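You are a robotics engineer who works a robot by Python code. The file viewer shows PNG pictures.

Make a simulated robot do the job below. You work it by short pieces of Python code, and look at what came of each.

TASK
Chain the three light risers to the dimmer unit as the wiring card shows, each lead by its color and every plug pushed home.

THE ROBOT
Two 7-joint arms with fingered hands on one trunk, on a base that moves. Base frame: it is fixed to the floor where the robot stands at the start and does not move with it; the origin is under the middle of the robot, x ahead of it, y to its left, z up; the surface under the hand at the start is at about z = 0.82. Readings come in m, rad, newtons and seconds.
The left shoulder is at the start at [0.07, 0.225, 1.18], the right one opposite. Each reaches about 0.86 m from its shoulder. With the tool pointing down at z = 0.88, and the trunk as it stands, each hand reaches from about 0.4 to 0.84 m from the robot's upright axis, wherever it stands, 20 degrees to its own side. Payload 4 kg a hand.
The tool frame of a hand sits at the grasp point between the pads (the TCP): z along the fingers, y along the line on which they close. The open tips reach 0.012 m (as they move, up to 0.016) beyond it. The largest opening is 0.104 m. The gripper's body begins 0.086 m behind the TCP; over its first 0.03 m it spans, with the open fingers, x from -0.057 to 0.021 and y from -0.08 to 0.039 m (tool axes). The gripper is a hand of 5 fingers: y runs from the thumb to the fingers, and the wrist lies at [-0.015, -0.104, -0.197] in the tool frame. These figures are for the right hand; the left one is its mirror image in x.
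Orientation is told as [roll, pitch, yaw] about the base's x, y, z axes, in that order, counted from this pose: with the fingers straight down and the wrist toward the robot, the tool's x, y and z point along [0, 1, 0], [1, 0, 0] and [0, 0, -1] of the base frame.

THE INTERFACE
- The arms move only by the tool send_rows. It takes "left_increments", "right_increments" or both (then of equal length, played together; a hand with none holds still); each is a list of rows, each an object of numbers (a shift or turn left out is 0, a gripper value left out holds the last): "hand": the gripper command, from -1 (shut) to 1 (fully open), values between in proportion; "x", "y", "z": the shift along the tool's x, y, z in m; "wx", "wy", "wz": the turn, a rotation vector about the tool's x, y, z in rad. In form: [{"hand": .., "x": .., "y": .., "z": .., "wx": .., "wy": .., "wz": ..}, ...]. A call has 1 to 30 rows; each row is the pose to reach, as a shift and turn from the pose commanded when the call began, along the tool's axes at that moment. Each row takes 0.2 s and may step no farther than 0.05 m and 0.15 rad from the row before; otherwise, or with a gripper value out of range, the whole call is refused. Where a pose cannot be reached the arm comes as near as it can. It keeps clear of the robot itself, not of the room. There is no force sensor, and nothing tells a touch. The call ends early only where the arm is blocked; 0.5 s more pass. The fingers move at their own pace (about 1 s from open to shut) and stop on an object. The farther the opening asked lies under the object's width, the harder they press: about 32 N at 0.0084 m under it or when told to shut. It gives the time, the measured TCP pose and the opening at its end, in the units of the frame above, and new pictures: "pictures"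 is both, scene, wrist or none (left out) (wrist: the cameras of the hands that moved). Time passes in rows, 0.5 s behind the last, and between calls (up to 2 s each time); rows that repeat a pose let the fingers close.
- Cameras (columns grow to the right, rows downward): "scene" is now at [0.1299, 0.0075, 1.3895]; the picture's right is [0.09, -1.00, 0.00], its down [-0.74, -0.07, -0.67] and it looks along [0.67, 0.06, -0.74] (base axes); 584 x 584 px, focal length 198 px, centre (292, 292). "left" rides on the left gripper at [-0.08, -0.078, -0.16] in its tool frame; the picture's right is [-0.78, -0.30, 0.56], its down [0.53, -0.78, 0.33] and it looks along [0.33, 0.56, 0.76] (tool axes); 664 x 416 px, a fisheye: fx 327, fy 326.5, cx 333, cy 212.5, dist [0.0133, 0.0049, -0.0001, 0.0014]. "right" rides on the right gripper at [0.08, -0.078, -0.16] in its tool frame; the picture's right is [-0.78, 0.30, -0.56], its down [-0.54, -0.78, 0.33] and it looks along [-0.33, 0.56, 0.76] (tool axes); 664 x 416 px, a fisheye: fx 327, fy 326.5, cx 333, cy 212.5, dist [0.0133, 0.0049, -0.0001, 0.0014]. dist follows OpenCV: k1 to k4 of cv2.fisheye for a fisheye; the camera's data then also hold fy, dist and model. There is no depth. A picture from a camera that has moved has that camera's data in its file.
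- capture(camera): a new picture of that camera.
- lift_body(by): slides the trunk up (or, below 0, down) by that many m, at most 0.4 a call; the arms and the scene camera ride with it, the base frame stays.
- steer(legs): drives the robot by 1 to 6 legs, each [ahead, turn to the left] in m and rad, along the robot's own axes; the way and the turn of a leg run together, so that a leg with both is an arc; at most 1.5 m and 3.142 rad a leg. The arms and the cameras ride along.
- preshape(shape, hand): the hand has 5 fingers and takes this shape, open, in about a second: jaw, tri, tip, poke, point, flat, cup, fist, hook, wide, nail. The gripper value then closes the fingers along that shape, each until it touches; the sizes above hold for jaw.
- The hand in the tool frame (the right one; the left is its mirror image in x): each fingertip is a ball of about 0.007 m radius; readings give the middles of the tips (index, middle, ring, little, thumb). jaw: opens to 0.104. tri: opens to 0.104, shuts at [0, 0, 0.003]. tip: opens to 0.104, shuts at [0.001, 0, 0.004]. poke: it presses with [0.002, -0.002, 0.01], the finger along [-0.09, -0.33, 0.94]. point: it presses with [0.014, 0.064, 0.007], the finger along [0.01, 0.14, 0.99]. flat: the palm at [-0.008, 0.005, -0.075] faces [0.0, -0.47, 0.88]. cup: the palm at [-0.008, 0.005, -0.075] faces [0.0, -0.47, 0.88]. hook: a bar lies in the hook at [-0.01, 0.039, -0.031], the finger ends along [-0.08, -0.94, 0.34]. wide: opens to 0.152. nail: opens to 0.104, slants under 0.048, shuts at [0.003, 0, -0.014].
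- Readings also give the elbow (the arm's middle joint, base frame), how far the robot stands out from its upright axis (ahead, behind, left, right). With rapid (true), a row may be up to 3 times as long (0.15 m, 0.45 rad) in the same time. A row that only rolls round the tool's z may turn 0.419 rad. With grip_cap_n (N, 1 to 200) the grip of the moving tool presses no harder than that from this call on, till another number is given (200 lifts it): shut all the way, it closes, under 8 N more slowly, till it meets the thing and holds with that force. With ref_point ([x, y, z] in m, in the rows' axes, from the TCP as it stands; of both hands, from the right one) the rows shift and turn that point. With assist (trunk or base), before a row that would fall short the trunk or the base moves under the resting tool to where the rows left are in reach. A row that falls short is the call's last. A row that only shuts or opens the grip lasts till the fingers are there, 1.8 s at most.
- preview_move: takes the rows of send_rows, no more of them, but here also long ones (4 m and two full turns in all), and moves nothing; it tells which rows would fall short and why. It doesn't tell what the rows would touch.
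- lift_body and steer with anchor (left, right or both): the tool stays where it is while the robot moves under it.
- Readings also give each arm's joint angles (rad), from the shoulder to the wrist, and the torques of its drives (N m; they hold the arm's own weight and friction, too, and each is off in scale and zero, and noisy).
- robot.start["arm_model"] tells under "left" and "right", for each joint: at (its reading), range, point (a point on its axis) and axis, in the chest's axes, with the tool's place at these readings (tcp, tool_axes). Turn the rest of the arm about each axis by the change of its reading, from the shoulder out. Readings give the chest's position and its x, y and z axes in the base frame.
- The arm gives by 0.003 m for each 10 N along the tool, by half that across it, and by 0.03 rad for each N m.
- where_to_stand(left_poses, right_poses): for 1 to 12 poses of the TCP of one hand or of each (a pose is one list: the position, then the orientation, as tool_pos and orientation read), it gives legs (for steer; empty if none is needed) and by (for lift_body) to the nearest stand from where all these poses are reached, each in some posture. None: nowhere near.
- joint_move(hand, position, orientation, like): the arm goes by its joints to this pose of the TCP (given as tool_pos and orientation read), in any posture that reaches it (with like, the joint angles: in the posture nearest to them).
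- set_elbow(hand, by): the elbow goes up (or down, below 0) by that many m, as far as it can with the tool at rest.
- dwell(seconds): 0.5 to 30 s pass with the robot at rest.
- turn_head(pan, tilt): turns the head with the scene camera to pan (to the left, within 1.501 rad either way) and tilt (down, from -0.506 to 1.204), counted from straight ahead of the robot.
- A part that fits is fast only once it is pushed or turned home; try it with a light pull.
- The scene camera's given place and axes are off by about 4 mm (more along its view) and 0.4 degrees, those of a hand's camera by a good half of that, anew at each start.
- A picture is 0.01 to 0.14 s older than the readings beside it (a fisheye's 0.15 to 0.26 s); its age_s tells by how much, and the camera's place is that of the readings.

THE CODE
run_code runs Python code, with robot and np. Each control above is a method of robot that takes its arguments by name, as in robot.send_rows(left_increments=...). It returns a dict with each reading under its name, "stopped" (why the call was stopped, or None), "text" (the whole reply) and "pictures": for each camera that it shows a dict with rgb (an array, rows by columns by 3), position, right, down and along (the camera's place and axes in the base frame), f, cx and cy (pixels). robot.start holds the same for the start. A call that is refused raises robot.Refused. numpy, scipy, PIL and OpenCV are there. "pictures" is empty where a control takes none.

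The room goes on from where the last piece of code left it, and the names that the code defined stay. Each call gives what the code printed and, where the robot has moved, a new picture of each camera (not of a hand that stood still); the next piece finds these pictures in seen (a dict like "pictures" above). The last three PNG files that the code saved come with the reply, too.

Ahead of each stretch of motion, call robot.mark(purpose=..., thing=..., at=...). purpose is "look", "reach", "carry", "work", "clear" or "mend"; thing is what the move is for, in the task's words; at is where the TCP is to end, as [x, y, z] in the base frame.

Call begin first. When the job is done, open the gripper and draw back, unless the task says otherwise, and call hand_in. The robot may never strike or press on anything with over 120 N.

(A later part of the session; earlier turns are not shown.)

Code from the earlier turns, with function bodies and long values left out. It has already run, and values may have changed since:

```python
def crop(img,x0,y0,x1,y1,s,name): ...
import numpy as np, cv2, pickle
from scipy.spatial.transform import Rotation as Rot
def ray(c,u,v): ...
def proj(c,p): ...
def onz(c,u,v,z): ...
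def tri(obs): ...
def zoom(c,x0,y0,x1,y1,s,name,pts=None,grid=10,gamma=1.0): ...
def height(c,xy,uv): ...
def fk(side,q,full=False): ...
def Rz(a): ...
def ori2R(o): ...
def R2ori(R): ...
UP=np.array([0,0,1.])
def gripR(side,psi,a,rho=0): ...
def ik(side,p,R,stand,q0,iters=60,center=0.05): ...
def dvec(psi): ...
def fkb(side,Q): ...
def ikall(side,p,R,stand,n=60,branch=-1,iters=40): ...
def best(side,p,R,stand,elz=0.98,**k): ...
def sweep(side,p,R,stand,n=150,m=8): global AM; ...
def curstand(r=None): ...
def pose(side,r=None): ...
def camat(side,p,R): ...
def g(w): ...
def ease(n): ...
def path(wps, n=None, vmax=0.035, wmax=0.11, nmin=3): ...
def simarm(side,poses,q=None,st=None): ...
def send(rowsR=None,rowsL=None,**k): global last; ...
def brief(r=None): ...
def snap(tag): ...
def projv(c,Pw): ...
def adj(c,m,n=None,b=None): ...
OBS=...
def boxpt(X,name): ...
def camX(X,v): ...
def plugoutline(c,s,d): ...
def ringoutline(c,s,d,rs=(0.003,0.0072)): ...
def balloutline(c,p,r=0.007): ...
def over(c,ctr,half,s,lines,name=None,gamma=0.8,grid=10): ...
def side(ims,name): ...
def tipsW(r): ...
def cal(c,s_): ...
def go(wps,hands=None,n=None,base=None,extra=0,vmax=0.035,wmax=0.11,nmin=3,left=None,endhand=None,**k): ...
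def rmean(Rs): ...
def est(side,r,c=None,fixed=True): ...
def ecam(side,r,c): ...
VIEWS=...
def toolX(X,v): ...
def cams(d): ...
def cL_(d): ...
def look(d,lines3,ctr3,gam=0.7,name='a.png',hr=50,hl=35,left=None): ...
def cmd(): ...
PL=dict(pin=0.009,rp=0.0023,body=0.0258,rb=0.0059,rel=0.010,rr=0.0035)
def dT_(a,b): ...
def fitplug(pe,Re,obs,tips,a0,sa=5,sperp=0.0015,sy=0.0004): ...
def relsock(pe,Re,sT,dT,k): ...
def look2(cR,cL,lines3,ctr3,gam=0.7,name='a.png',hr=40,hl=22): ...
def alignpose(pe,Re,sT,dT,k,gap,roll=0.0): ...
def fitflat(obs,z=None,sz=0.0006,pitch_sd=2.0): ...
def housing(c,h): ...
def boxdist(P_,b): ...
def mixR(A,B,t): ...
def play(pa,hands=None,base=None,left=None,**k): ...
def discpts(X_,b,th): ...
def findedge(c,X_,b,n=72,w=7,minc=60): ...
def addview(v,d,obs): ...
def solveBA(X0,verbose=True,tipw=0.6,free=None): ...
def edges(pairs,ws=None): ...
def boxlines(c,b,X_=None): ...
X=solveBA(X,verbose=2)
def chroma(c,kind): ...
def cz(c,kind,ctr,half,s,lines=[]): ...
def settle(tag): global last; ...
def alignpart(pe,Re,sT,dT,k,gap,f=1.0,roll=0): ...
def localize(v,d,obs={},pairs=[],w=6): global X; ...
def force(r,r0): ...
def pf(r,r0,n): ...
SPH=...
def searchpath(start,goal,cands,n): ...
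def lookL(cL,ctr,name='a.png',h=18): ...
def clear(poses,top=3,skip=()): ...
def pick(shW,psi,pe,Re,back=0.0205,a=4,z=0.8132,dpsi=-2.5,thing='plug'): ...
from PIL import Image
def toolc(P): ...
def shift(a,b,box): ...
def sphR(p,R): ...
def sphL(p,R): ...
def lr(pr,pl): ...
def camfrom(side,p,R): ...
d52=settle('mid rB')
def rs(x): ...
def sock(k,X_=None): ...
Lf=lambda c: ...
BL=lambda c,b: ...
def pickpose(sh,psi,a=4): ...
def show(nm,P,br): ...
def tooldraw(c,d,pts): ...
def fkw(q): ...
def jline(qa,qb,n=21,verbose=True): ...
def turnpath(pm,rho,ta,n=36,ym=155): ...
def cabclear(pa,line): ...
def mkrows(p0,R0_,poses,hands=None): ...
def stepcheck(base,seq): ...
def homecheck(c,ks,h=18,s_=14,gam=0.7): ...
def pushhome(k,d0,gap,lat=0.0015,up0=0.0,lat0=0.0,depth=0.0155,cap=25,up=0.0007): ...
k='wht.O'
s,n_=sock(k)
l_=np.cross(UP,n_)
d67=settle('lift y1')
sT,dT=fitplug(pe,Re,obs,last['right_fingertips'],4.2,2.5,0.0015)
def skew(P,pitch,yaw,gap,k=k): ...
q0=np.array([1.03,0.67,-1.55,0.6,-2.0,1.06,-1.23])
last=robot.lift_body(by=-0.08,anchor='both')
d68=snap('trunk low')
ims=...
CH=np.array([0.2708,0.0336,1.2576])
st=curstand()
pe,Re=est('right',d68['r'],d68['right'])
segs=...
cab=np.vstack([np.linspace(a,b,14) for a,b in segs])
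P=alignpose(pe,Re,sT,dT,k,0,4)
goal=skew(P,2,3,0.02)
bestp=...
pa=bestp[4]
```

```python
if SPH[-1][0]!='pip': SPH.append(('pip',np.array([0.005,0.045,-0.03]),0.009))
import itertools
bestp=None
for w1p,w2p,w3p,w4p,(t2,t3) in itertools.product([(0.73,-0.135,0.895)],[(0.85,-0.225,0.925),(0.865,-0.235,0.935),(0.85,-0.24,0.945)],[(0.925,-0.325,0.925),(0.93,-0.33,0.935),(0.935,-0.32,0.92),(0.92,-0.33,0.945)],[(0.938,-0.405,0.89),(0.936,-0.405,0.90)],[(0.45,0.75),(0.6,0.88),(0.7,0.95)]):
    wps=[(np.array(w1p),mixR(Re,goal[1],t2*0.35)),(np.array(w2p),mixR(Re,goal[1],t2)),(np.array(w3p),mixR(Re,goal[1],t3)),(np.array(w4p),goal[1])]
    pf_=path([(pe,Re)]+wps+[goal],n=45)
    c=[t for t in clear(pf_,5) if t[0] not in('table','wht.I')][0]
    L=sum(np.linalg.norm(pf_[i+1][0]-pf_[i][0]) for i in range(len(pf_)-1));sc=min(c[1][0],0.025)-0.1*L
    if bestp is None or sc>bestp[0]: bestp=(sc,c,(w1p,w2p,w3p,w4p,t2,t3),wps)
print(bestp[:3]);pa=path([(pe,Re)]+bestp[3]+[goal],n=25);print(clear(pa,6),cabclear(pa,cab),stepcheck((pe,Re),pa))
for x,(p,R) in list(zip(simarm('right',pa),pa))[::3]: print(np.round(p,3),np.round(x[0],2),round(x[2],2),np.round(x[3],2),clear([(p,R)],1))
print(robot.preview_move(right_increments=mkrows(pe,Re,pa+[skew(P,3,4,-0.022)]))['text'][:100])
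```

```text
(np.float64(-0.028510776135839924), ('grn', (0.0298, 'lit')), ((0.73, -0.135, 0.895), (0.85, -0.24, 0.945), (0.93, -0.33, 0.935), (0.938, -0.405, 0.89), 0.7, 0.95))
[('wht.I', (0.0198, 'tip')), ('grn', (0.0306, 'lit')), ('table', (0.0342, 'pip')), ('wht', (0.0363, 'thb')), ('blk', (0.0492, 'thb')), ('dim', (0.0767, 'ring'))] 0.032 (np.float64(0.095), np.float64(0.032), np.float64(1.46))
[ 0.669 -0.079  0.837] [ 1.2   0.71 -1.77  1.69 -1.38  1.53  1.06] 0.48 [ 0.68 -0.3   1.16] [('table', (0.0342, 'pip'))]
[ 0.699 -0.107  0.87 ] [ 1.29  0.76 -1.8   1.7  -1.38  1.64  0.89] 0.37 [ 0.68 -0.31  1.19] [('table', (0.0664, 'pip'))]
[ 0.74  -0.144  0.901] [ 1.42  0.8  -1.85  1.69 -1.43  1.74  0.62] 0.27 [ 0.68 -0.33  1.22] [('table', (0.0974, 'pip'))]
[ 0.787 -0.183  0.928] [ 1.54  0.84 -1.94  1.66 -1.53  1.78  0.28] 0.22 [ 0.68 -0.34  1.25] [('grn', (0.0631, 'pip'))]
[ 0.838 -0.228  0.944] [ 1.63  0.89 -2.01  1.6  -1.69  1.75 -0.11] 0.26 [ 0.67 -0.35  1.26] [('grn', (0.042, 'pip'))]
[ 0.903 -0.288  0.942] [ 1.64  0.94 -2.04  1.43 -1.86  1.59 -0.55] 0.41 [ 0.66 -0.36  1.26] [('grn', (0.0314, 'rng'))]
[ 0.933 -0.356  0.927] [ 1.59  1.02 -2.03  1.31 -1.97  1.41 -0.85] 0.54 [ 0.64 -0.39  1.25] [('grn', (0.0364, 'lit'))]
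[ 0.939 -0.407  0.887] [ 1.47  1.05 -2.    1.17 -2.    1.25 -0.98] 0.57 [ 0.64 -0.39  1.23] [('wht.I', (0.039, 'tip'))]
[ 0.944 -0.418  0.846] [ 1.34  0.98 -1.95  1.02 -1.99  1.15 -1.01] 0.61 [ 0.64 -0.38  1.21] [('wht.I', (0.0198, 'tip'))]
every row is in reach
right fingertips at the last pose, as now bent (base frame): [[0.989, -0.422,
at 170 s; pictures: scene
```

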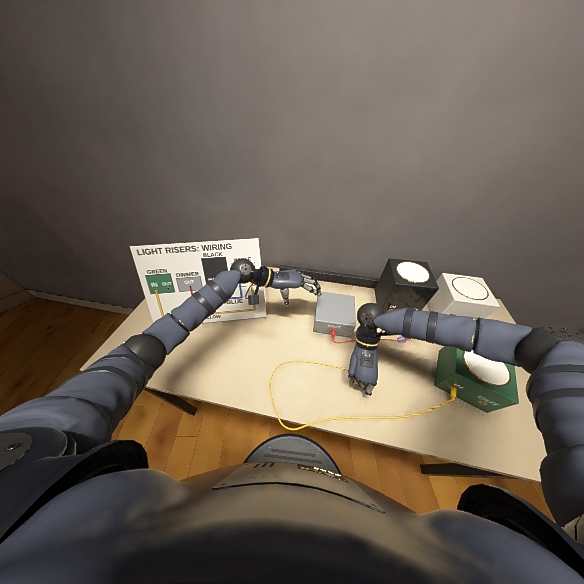

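```python
robot.mark(purpose='carry',thing='yellow plug to white riser OUT',at=[float(x) for x in goal[0]])
play(pa,base=(pe,Re))
d69=settle('pre wO')
cR,cL=cams(d69)
pe0,Re0=est('right',d69['r'],d69['right']);relsock(pe0,Re0,sT,dT,k)
pe,Re=localize('R69',d69,{},['wht'],w=12);relsock(pe,Re,sT,dT,k)
cR=camX(X,'R69')
Lf=lambda c:plugoutline(c,pe+Re@sT,Re@dT)+ringoutline(c,s,n_,(0.003,0.008))
look2(cR,cL,Lf,pe+Re@(sT-0.005*dT),hr=50,hl=20,gam=0.8)
Image.fromarray(d69['left']['rgb']).resize((1328,832),Image.LANCZOS).save('b.png')
```

```text
rows 25 err mm [-0.3  0.6 -1.1] mrad [ 6.4  3.8 -2.3]
t 175.5 stop None p [0.9439, -0.417, 0.8447] o [0.096, 0.088, -1.548] w 0.0054
  q [1.36, 0.988, -1.97, 1.025, -1.979, 1.155, -1.012] tau [14.12, 4.53, 4.08, -1.74, -0.59, 0.09, 0.0] el [0.6467, -0.3772, 1.2074] chest [0.2717, 0.0341, 1.2556]
  tips [0.0046, 0.0076, -0.0135] [0.004, -0.0122, -0.0147]
tip rel socket: along -20.5 left -0.1 up 0.2 mm; yaw 2.8 pitch 1.9 deg
nR69 [-0.0005  0.0007 -0.0015  0.0001  0.0001  0.    ] +- [0.1 0.3 0.5 0.9 0.9 0.9]
R69wht {'rms': (0.42, 22.0)}
cost 3.002866158790554 28
tip rel socket: along -20.9 left 0.6 up -1.4 mm; yaw 2.8 pitch 1.9 deg
at 176 s; pictures: scene, right, a.png, b.png
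```

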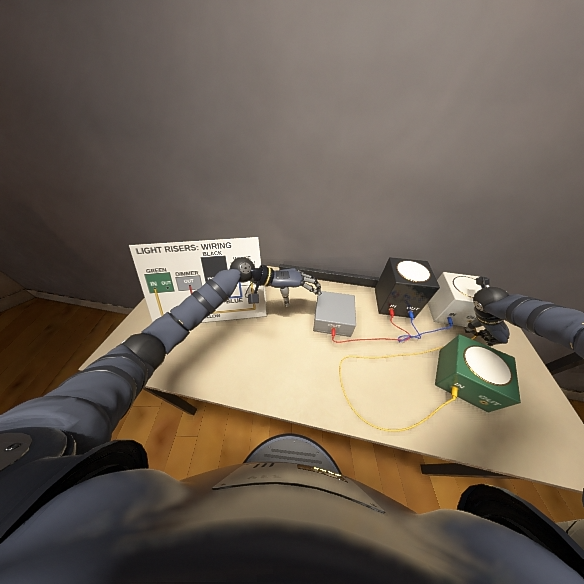

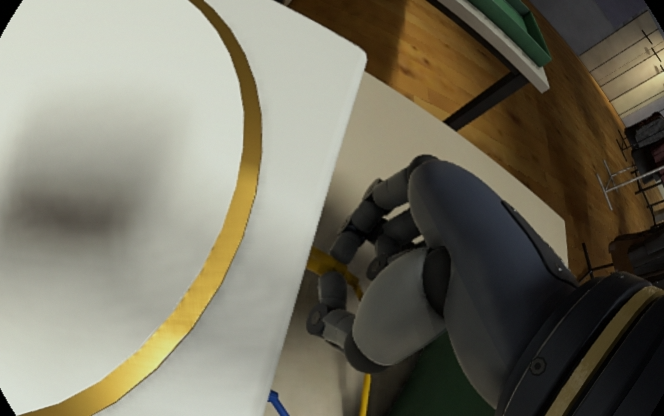

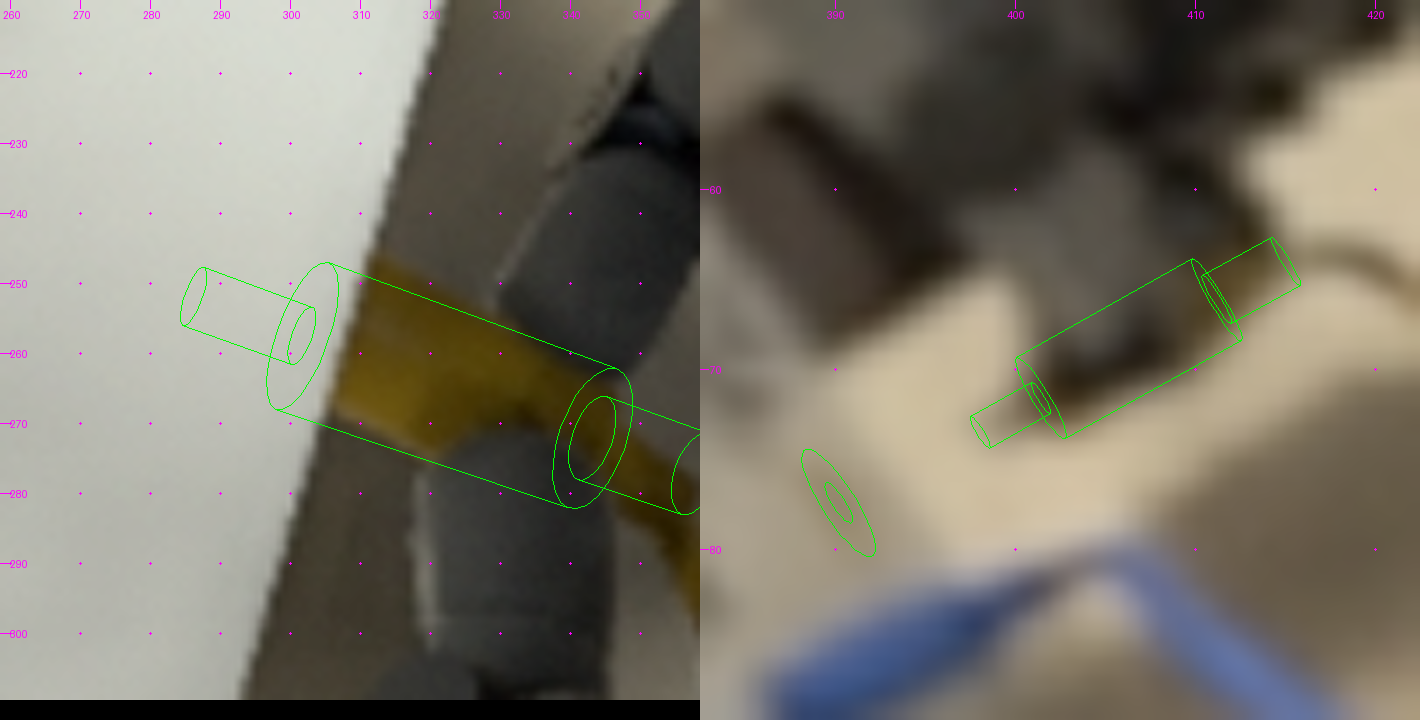

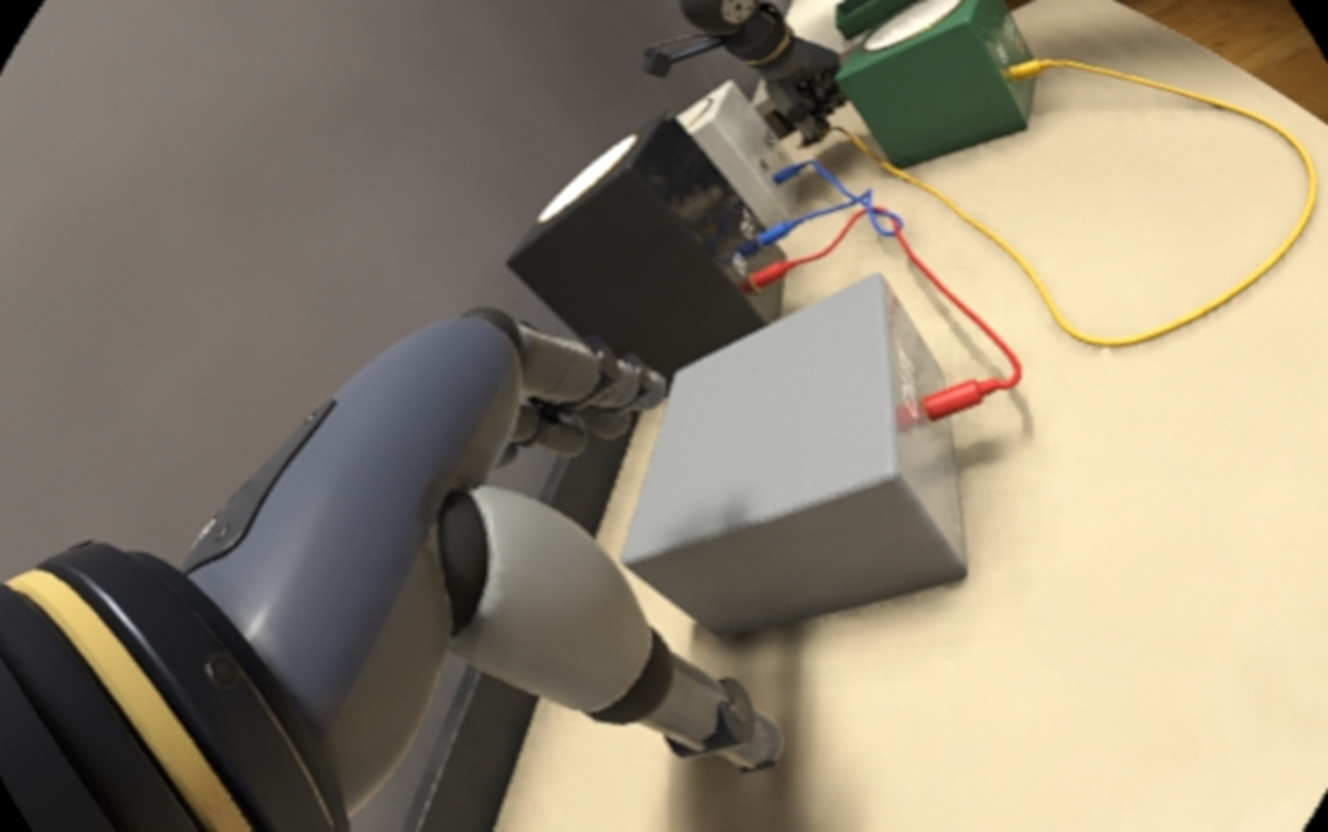

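```python
side([over(cR,(332,266),34,14,[],gamma=0.5,grid=5),over(d67['right'],(326,266),42,11,[],gamma=0.6,grid=5)],'a.png')
side([over(cL,(400,68),22,20,[],gamma=0.7,grid=5),over(d68['left'],(400,68),22,20,ringoutline(cams(d68)[1],s,n_,(0.008,)),gamma=0.9,grid=5)],'b.png')
```

```text
at 176 s; pictures: a.png, b.png
```

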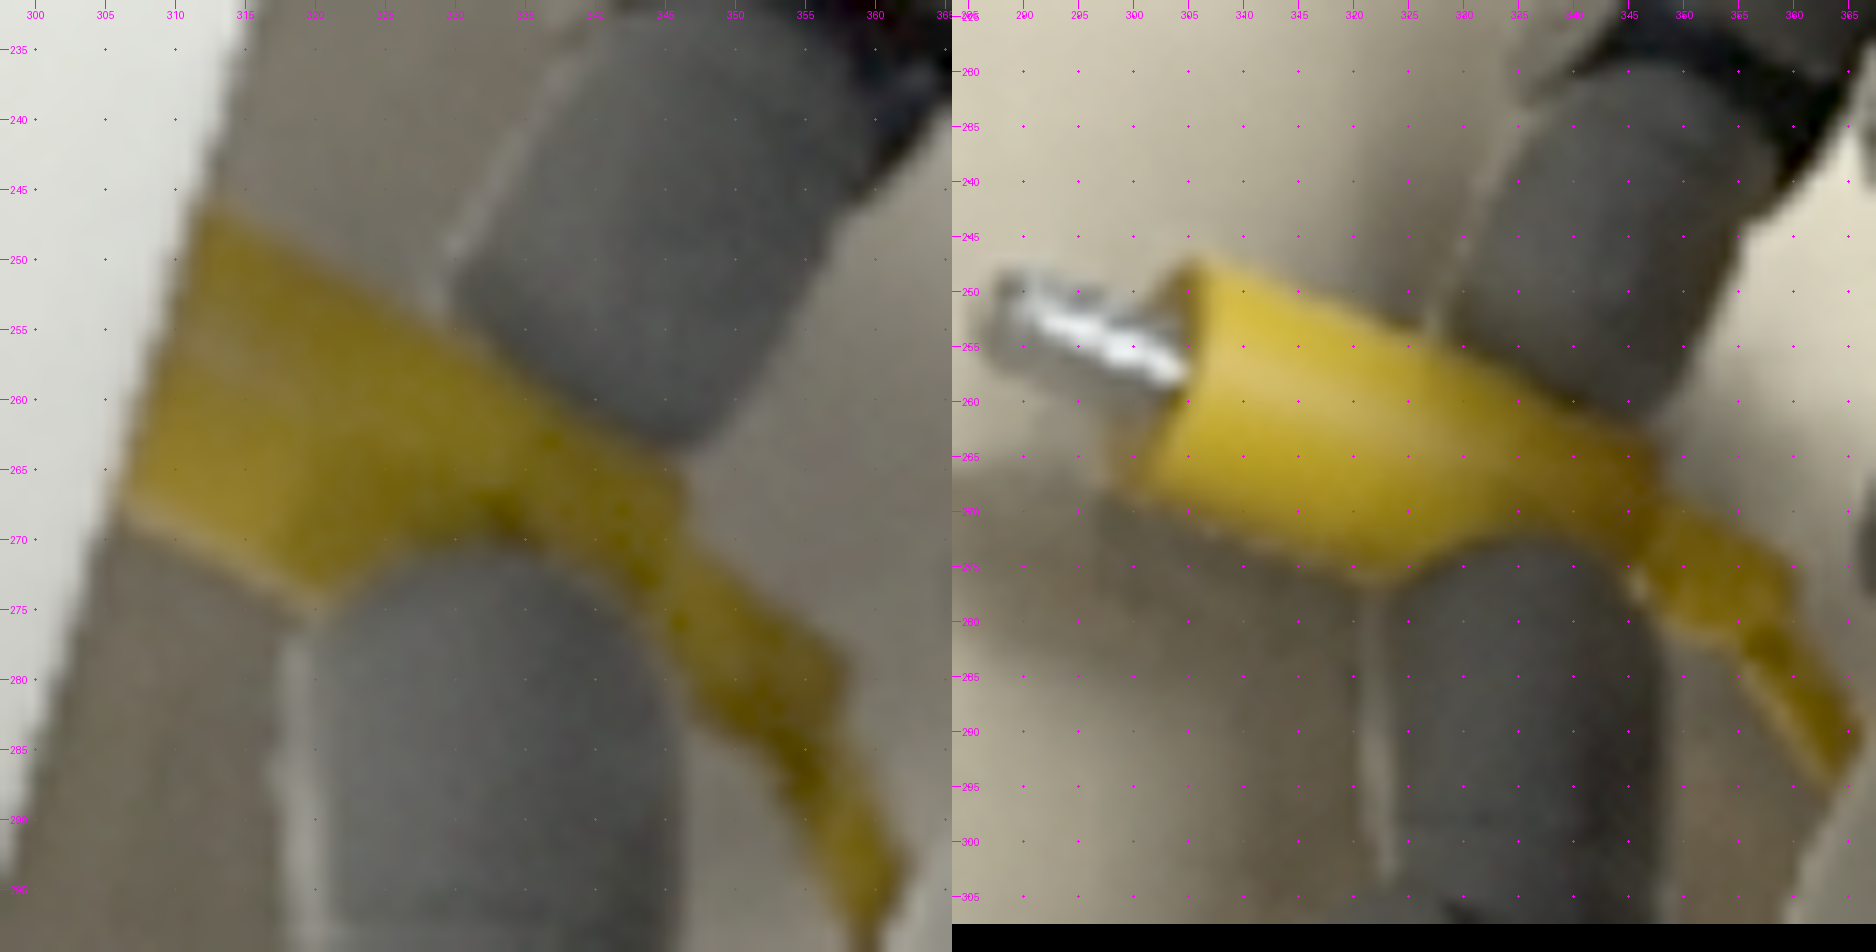

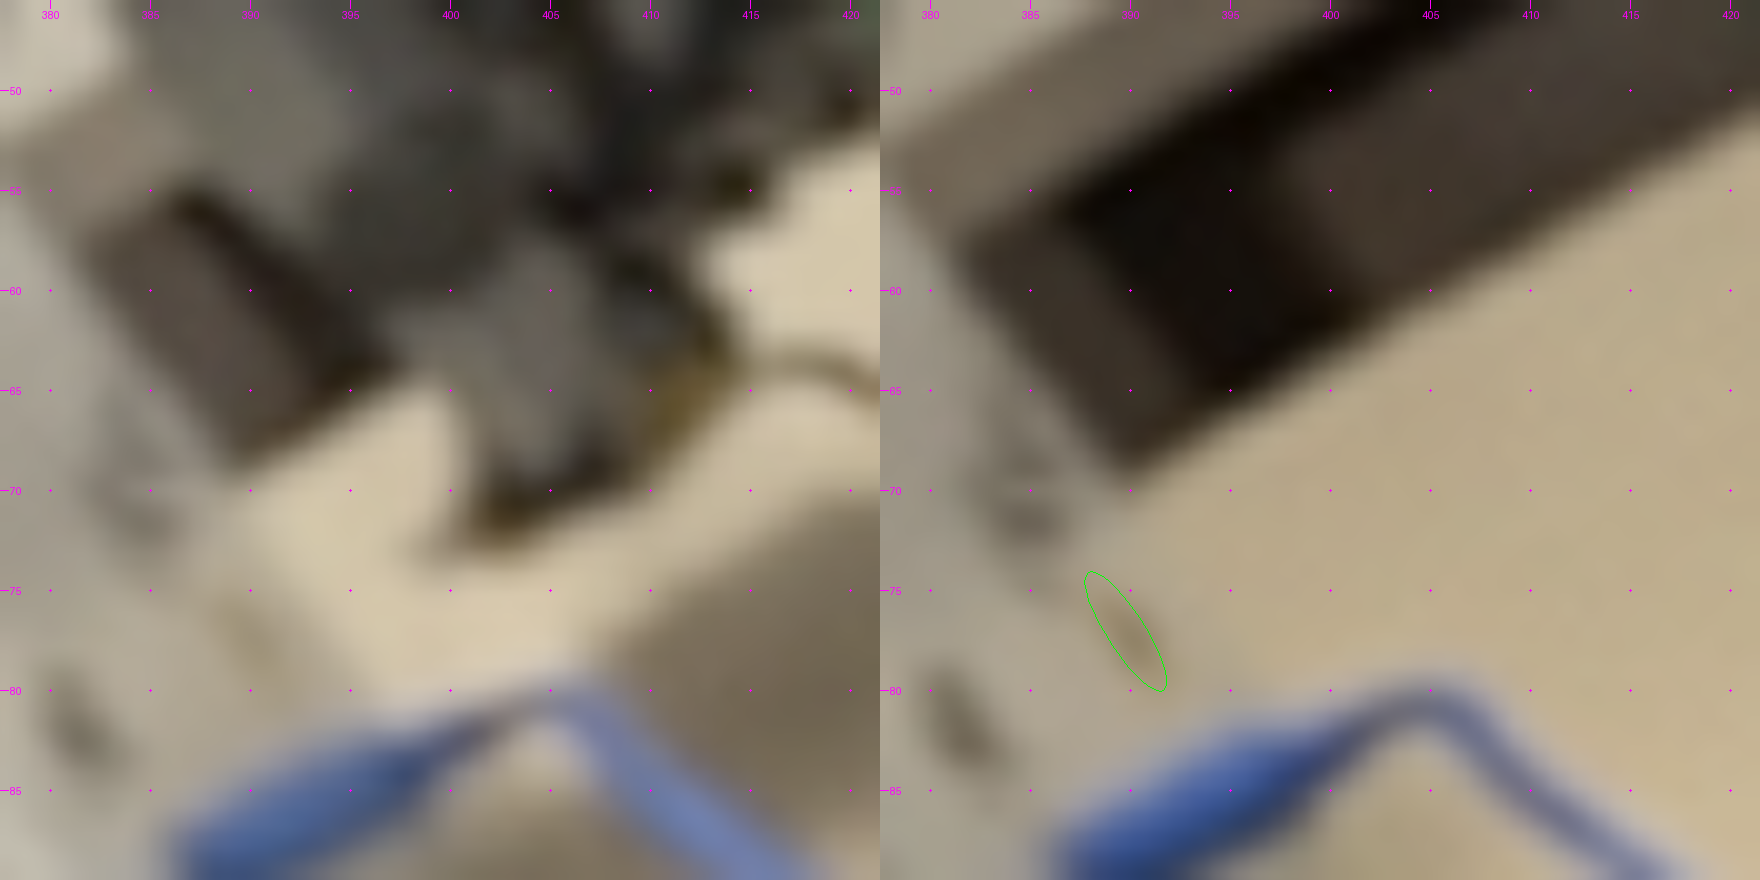

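```python
obs=[(cR,'tip',(287.3,246.4),1.2),(cR,'front',(301.7,253.6),0.7),(cR,'rear',(342,274.2),0.8),(cR,'tail',(355,282),1.0),(cL,'tip',(398.8,73.3),0.5),(cL,'tail',(414.2,64.2),0.6)]
sT,dT=fitplug(pe,Re,obs,last['right_fingertips'],4.5,2.0,0.0012)
relsock(pe,Re,sT,dT,k)
look2(cR,cL,Lf,pe+Re@(sT-0.012*dT),hr=40,hl=20,gam=0.6,name='b.png')
P=alignpose(pe,Re,sT,dT,k,0,0)
goal=skew(P,1.0,0.5,0.003);fin=skew(P,1.0,0.5,-0.012)
print(clear([goal,fin],4))
robot.mark(purpose='carry',thing='yellow plug to white riser OUT',at=[float(x) for x in goal[0]])
play(path([(pe,Re),goal],n=4),base=(pe,Re))
d70=settle('mouth wO')
cR,cL=cams(d70)
pe0,Re0=est('right',d70['r'],d70['right']);relsock(pe0,Re0,sT,dT,k)
pe,Re=localize('R70',d70,{},['wht'],w=12);relsock(pe,Re,sT,dT,k)
cR=camX(X,'R70')
side([over(cR,(345,275),30,11,plugoutline(cR,pe+Re@sT,Re@dT),gamma=0.5,grid=5),over(cL,(396,73),15,21,Lf(cL),gamma=0.8,grid=5),over(cL,(396,73),15,21,[],gamma=0.8,grid=5)],'a.png')
```

```text
shoulder [ 0.0242 -0.0031 -0.0115] pitch,yaw [ 5.1343 -1.4188] sd [0.33 0.43 0.68] [1.3 1. ] res [-0.2 -0.5  0.1 -0.1 -0.4  0.   1.2 -0.5 -0.8  0.2  1.2  0.6 -0.7  0.7
  0.3] grip behind 0.02 off [-0.0001 -0.0003  0.0008]
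tip rel socket: along -20.7 left -3.1 up -2.6 mm; yaw -5.4 pitch 0.5 deg
[('wht', (0.0044, 'mcp')), ('wht.I', (0.0187, 'tip')), ('table', (0.0404, 'pip')), ('grn', (0.0544, 'palm'))]
rows 4 err mm [1.4 0.3 1.2] mrad [-6.3  4.2 -0.9]
t 177.3 stop None p [0.9623, -0.4144, 0.848] o [0.1, 0.081, -1.445] w 0.0055
  q [1.356, 0.965, -1.965, 0.976, -1.988, 1.096, -1.114] tau [14.56, 3.89, 4.06, -2.07, -0.46, 0.01, -0.02] el [0.6505, -0.3702, 1.2046] chest [0.2716, 0.0342, 1.2555]
  tips [0.0046, 0.0076, -0.0135] [0.0028, -0.0116, -0.0156]
tip rel socket: along -2.5 left -0.2 up 0.8 mm; yaw 0.4 pitch 0.8 deg
nR70 [-0.0004 -0.     -0.0013  0.0001  0.0001 -0.    ] +- [0.2 0.2 0.4 0.9 0.9 0.9]
R70wht {'rms': (0.39, 25.0)}
cost 1.971297824654373 31
tip rel socket: along -2.9 left -0.1 up -0.5 mm; yaw 0.4 pitch 0.8 deg
at 178 s; pictures: scene, right, b.png, a.png
```

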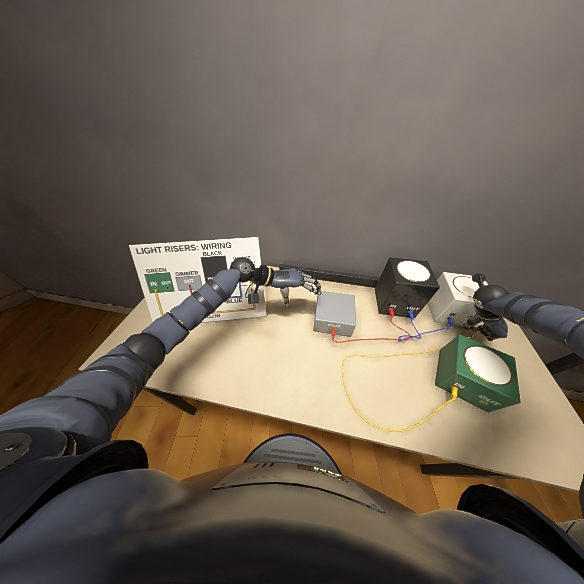

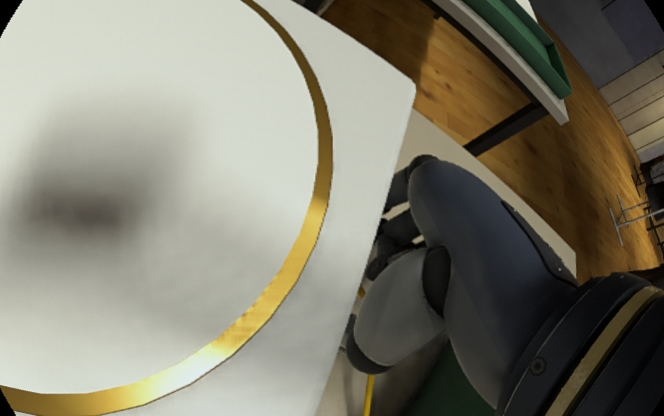

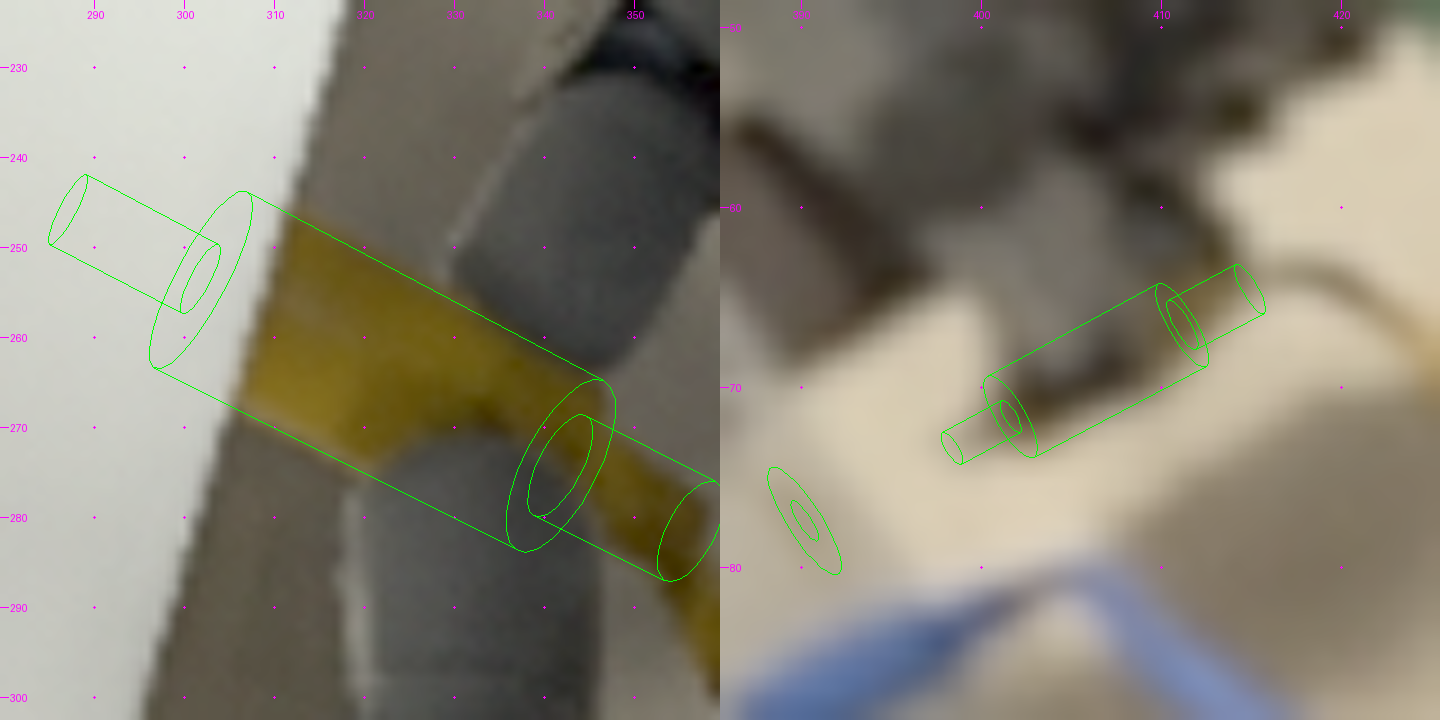

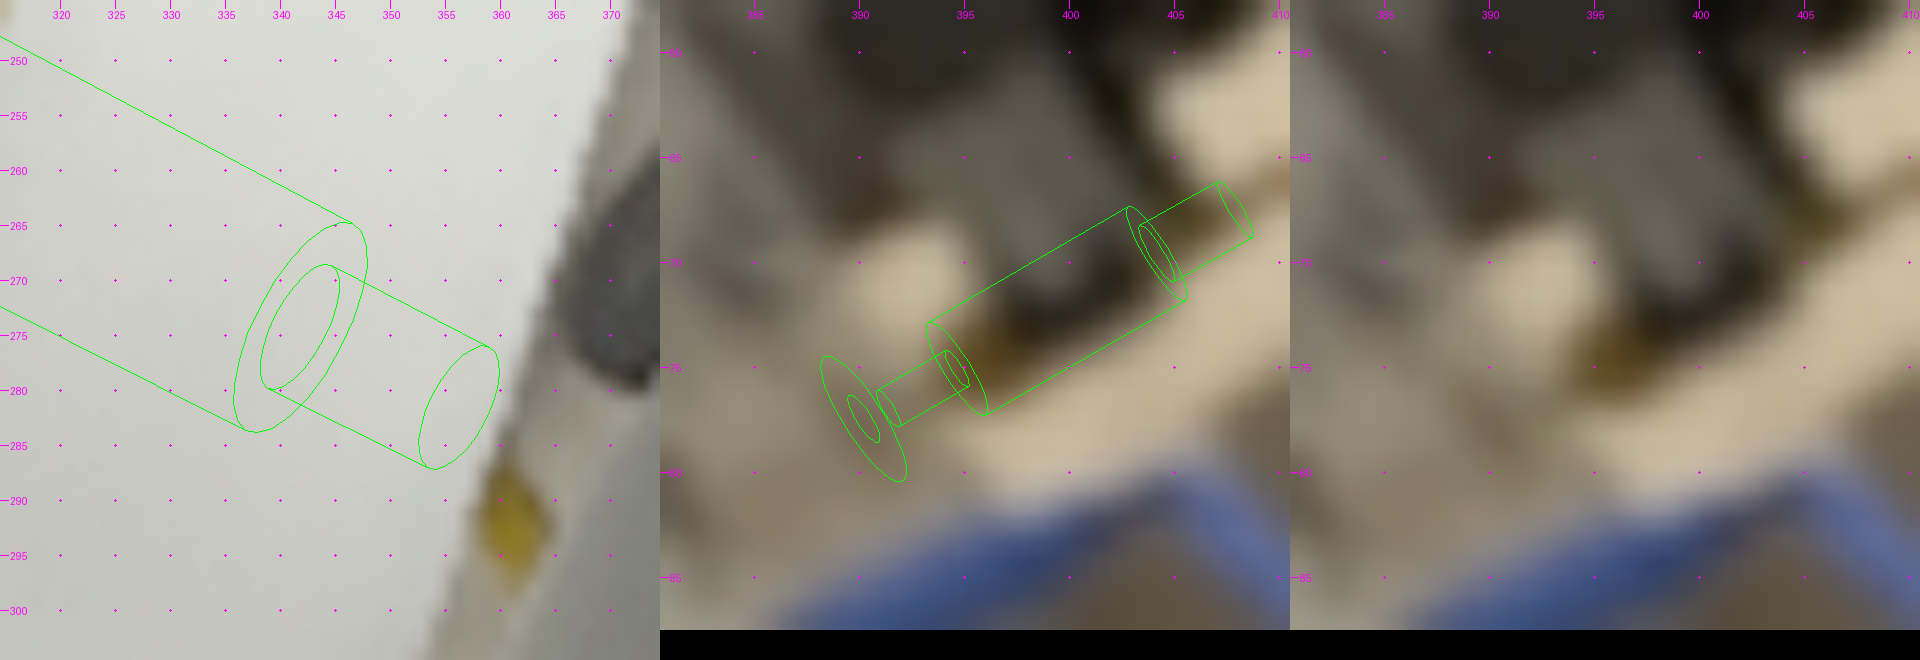

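```python
ok=pushhome(k,d70,0.0029,lat=0.0007,up0=0.0003,lat0=0.0001,depth=0.0155);print(ok)
d71=snap('home wO');cR,cL=cams(d71)
pe,Re=localize('R71',d71,{},['wht'],w=12);relsock(pe,Re,sT,dT,k)
side([over(d70['left'],(396,73),15,21,[],gamma=0.8,grid=5),over(cL,(396,73),15,21,plugoutline(cL,s,n_),gamma=0.8,grid=5),over(cL,(396,73),15,21,[],gamma=0.8,grid=5)],'a.png')
```

```text
rows 4 err mm [-1.6 -2.5 -0.9] mrad [-4.1  2.5 -3.1]
t 178.9 stop None p [0.9682, -0.4157, 0.8462] o [0.102, 0.083, -1.447] w 0.0055
  q [1.347, 0.937, -1.957, 0.922, -1.97, 1.093, -1.141] tau [16.36, 2.0, 5.13, -1.55, -0.67, -0.99, 0.09] el [0.653, -0.3647, 1.2014] chest [0.2708, 0.0336, 1.2551]
  tips [0.0046, 0.0076, -0.0135] [0.0017, -0.0118, -0.0152]
   >> force 5.6 (left 0.4 up -1.1)  depth 3.5 left -1.6 up -0.9
rows 4 err mm [-6.8 -4.4  0.3] mrad [-7.3  4.1 -6.9]
t 180.0 stop None p [0.9722, -0.4157, 0.8481] o [0.1, 0.08, -1.451] w 0.0049
  q [1.34, 0.911, -1.95, 0.874, -1.955, 1.093, -1.166] tau [20.22, -0.41, 6.85, -2.12, -1.16, -2.68, 0.33] el [0.6558, -0.358, 1.1991] chest [0.2684, 0.0333, 1.2564]
  tips [0.0046, 0.0076, -0.0135] [0.0001, -0.0126, -0.0147]
   >> force 14.4 (left -0.3 up -0.9)  depth 8.5 left -2.1 up 0.2
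True
nR71 [-0.001   0.0004 -0.0006  0.0001  0.0001  0.    ] +- [0.2 0.5 0.5 0.9 0.9 0.9]
R71wht {'rms': (0.37, 23.0)}
cost 2.080312457823616 29
tip rel socket: along 7.5 left -2.4 up 0.7 mm; yaw 0.1 pitch 0.6 deg
at 180 s; pictures: scene, right, a.png
```

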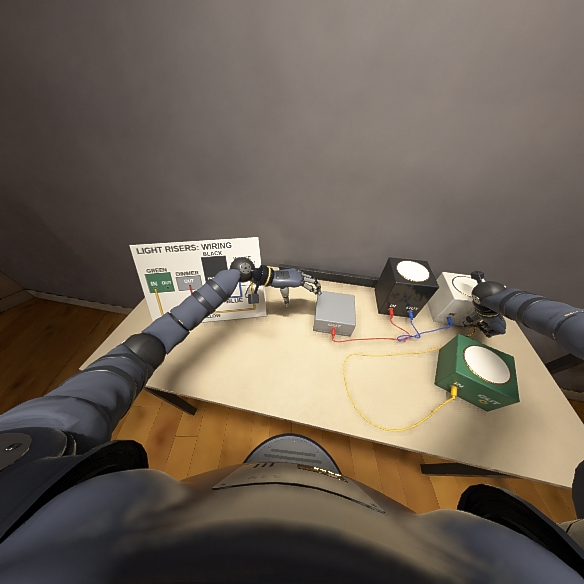

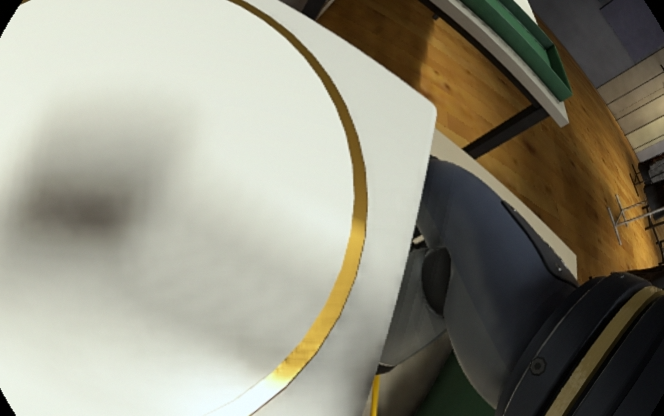

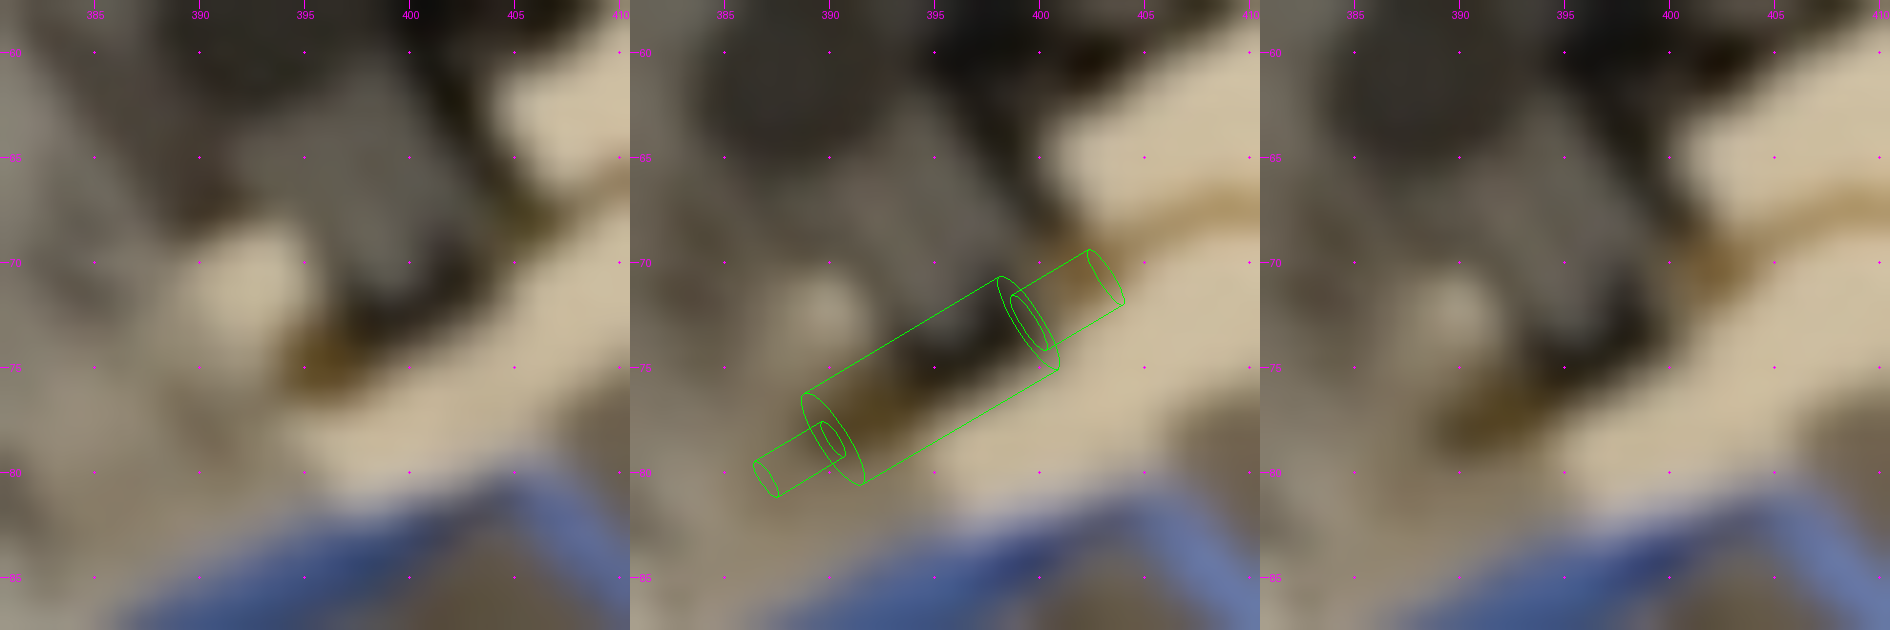

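```python
for nm,box in (('white top',(345,35,375,60)),('black',(250,100,300,150)),('green',(425,55,465,90))): print(nm,shift(d70['left'],d71['left'],box))
p0,R=cmd()
play([(p0+0.002*l_+0.0004*UP,R),(p0+0.003*l_+0.0012*n_+0.0004*UP,R),(p0+0.0034*l_+0.002*n_+0.0004*UP,R)])
pf(last,d70['r'],n_)
d72=snap('home wO 2');cR,cL=cams(d72)
pe,Re=localize('R72',d72,{},['wht'],w=12);relsock(pe,Re,sT,dT,k)
for nm,box in (('white top',(345,35,375,60)),('black',(250,100,300,150)),('green',(425,55,465,90))): print(nm,shift(d70['left'],d72['left'],box))
side([over(d71['left'],(396,73),15,21,[],gamma=0.8,grid=5),over(cL,(396,73),15,21,plugoutline(cL,s,n_),gamma=0.8,grid=5),over(cL,(396,73),15,21,[],gamma=0.8,grid=5)],'a.png')
```

```text
white top (0.969, array([-0.59,  0.95], dtype=float32))
black (0.996, array([-0.04,  1.31], dtype=float32))
green (0.99, array([-0.76,  0.94], dtype=float32))
rows 3 err mm [-3.6 -5.4  0.7] mrad [-9.3  3.9 -8.9]
t 180.8 stop None p [0.9769, -0.4131, 0.8489] o [0.1, 0.078, -1.453] w 0.0049
  q [1.339, 0.899, -1.948, 0.86, -1.953, 1.096, -1.166] tau [19.63, -1.13, 6.82, -0.76, -0.74, -2.47, 0.26] el [0.6629, -0.3543, 1.1985] chest [0.2686, 0.033, 1.2563]
  tips [0.0046, 0.0076, -0.0135] [0.0006, -0.0115, -0.0154]
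hand pushes: along 12.3 left 2.3 up -0.6 N [-0.2  0.6  0.5  0.2  0.1 -0.1  0.2]
nR72 [-0.0011  0.0006 -0.0012  0.0002  0.0001  0.    ] +- [0.3 0.6 0.6 0.9 0.9 0.9]
R72wht {'rms': (0.34, 24.0)}
cost 3.271473630563909 30
tip rel socket: along 11.9 left 0.1 up 0.9 mm; yaw -0.0 pitch 0.6 deg
white top (0.934, array([-1.49,  1.19], dtype=float32))
black (0.999, array([-0.01,  0.83], dtype=float32))
green (0.955, array([-0.38,  0.69], dtype=float32))
at 181 s; pictures: scene, right, a.png
```

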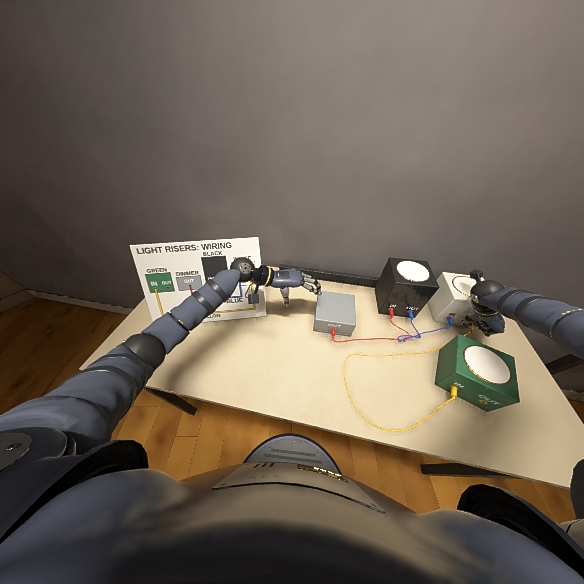

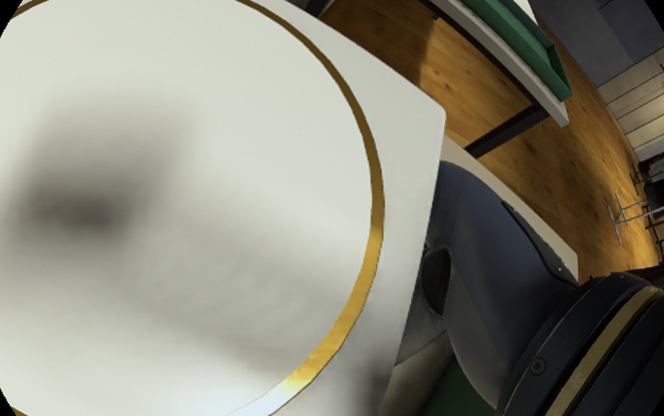

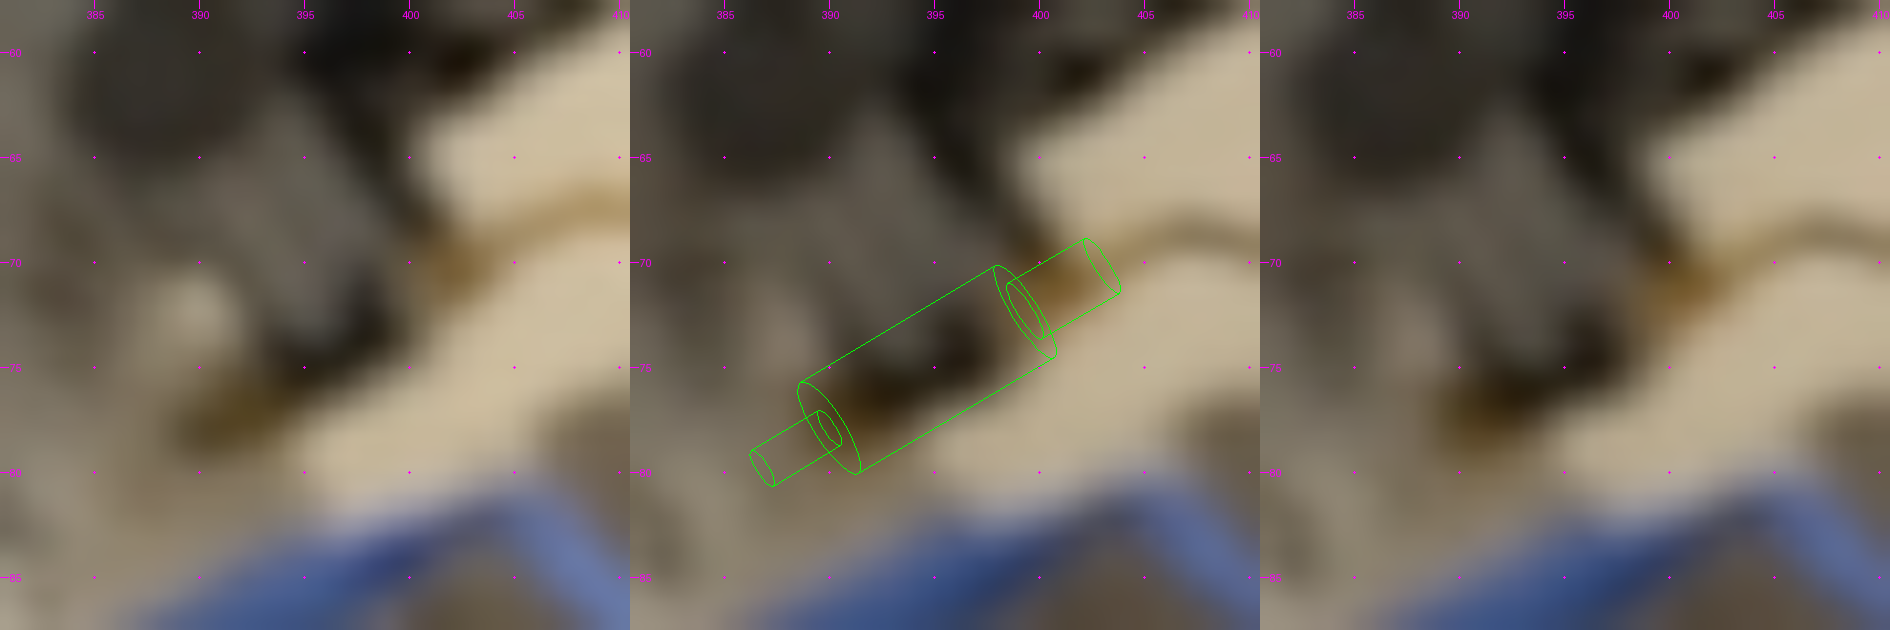

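```python
p0,R=cmd()
p1=p0-0.0088*n_-0.0048*l_-0.0011*UP
robot.mark(purpose='work',thing='light pull on yellow plug in white riser OUT',at=[float(x) for x in p1])
play([(p0+(p1-p0)*t,R) for t in (0.4,0.8,1.0)])
pf(last,d70['r'],n_)
d73=snap('pull wO');cR,cL=cams(d73)
pe,Re=localize('R73',d73,{},['wht'],w=12);relsock(pe,Re,sT,dT,k)
side([over(d72['left'],(396,73),15,21,[],gamma=0.8,grid=5),over(cL,(396,73),15,21,plugoutline(cL,s,n_),gamma=0.8,grid=5)]+homecheck(cL,['grn.I'],h=18,s_=17),'a.png')
```

```text
rows 3 err mm [1.7 0.2 1.3] mrad [-3.1  2.6  3.9]
t 181.9 stop None p [0.9741, -0.4135, 0.8484] o [0.102, 0.084, -1.44] w 0.005
  q [1.346, 0.927, -1.95, 0.902, -1.965, 1.089, -1.155] tau [14.46, 5.31, 2.88, -1.95, -0.5, 0.58, -0.02] el [0.6582, -0.3583, 1.1984] chest [0.2711, 0.0343, 1.2559]
  tips [0.0046, 0.0076, -0.0135] [0.003, -0.0119, -0.015]
hand pushes: along -2.1 left -0.7 up 0.2 N [-0.5  0.4  0.7  0.2 -0.2 -0.1 -0.3]
nR73 [ 0.      0.0011 -0.0013  0.0002  0.      0.    ] +- [0.3 0.6 0.6 0.9 0.9 0.9]
R73wht {'rms': (0.3, 24.0)}
cost 2.6804249874957744 30
tip rel socket: along 10.2 left 0.5 up 0.7 mm; yaw 0.6 pitch 0.9 deg
at 182 s; pictures: scene, a.png
```

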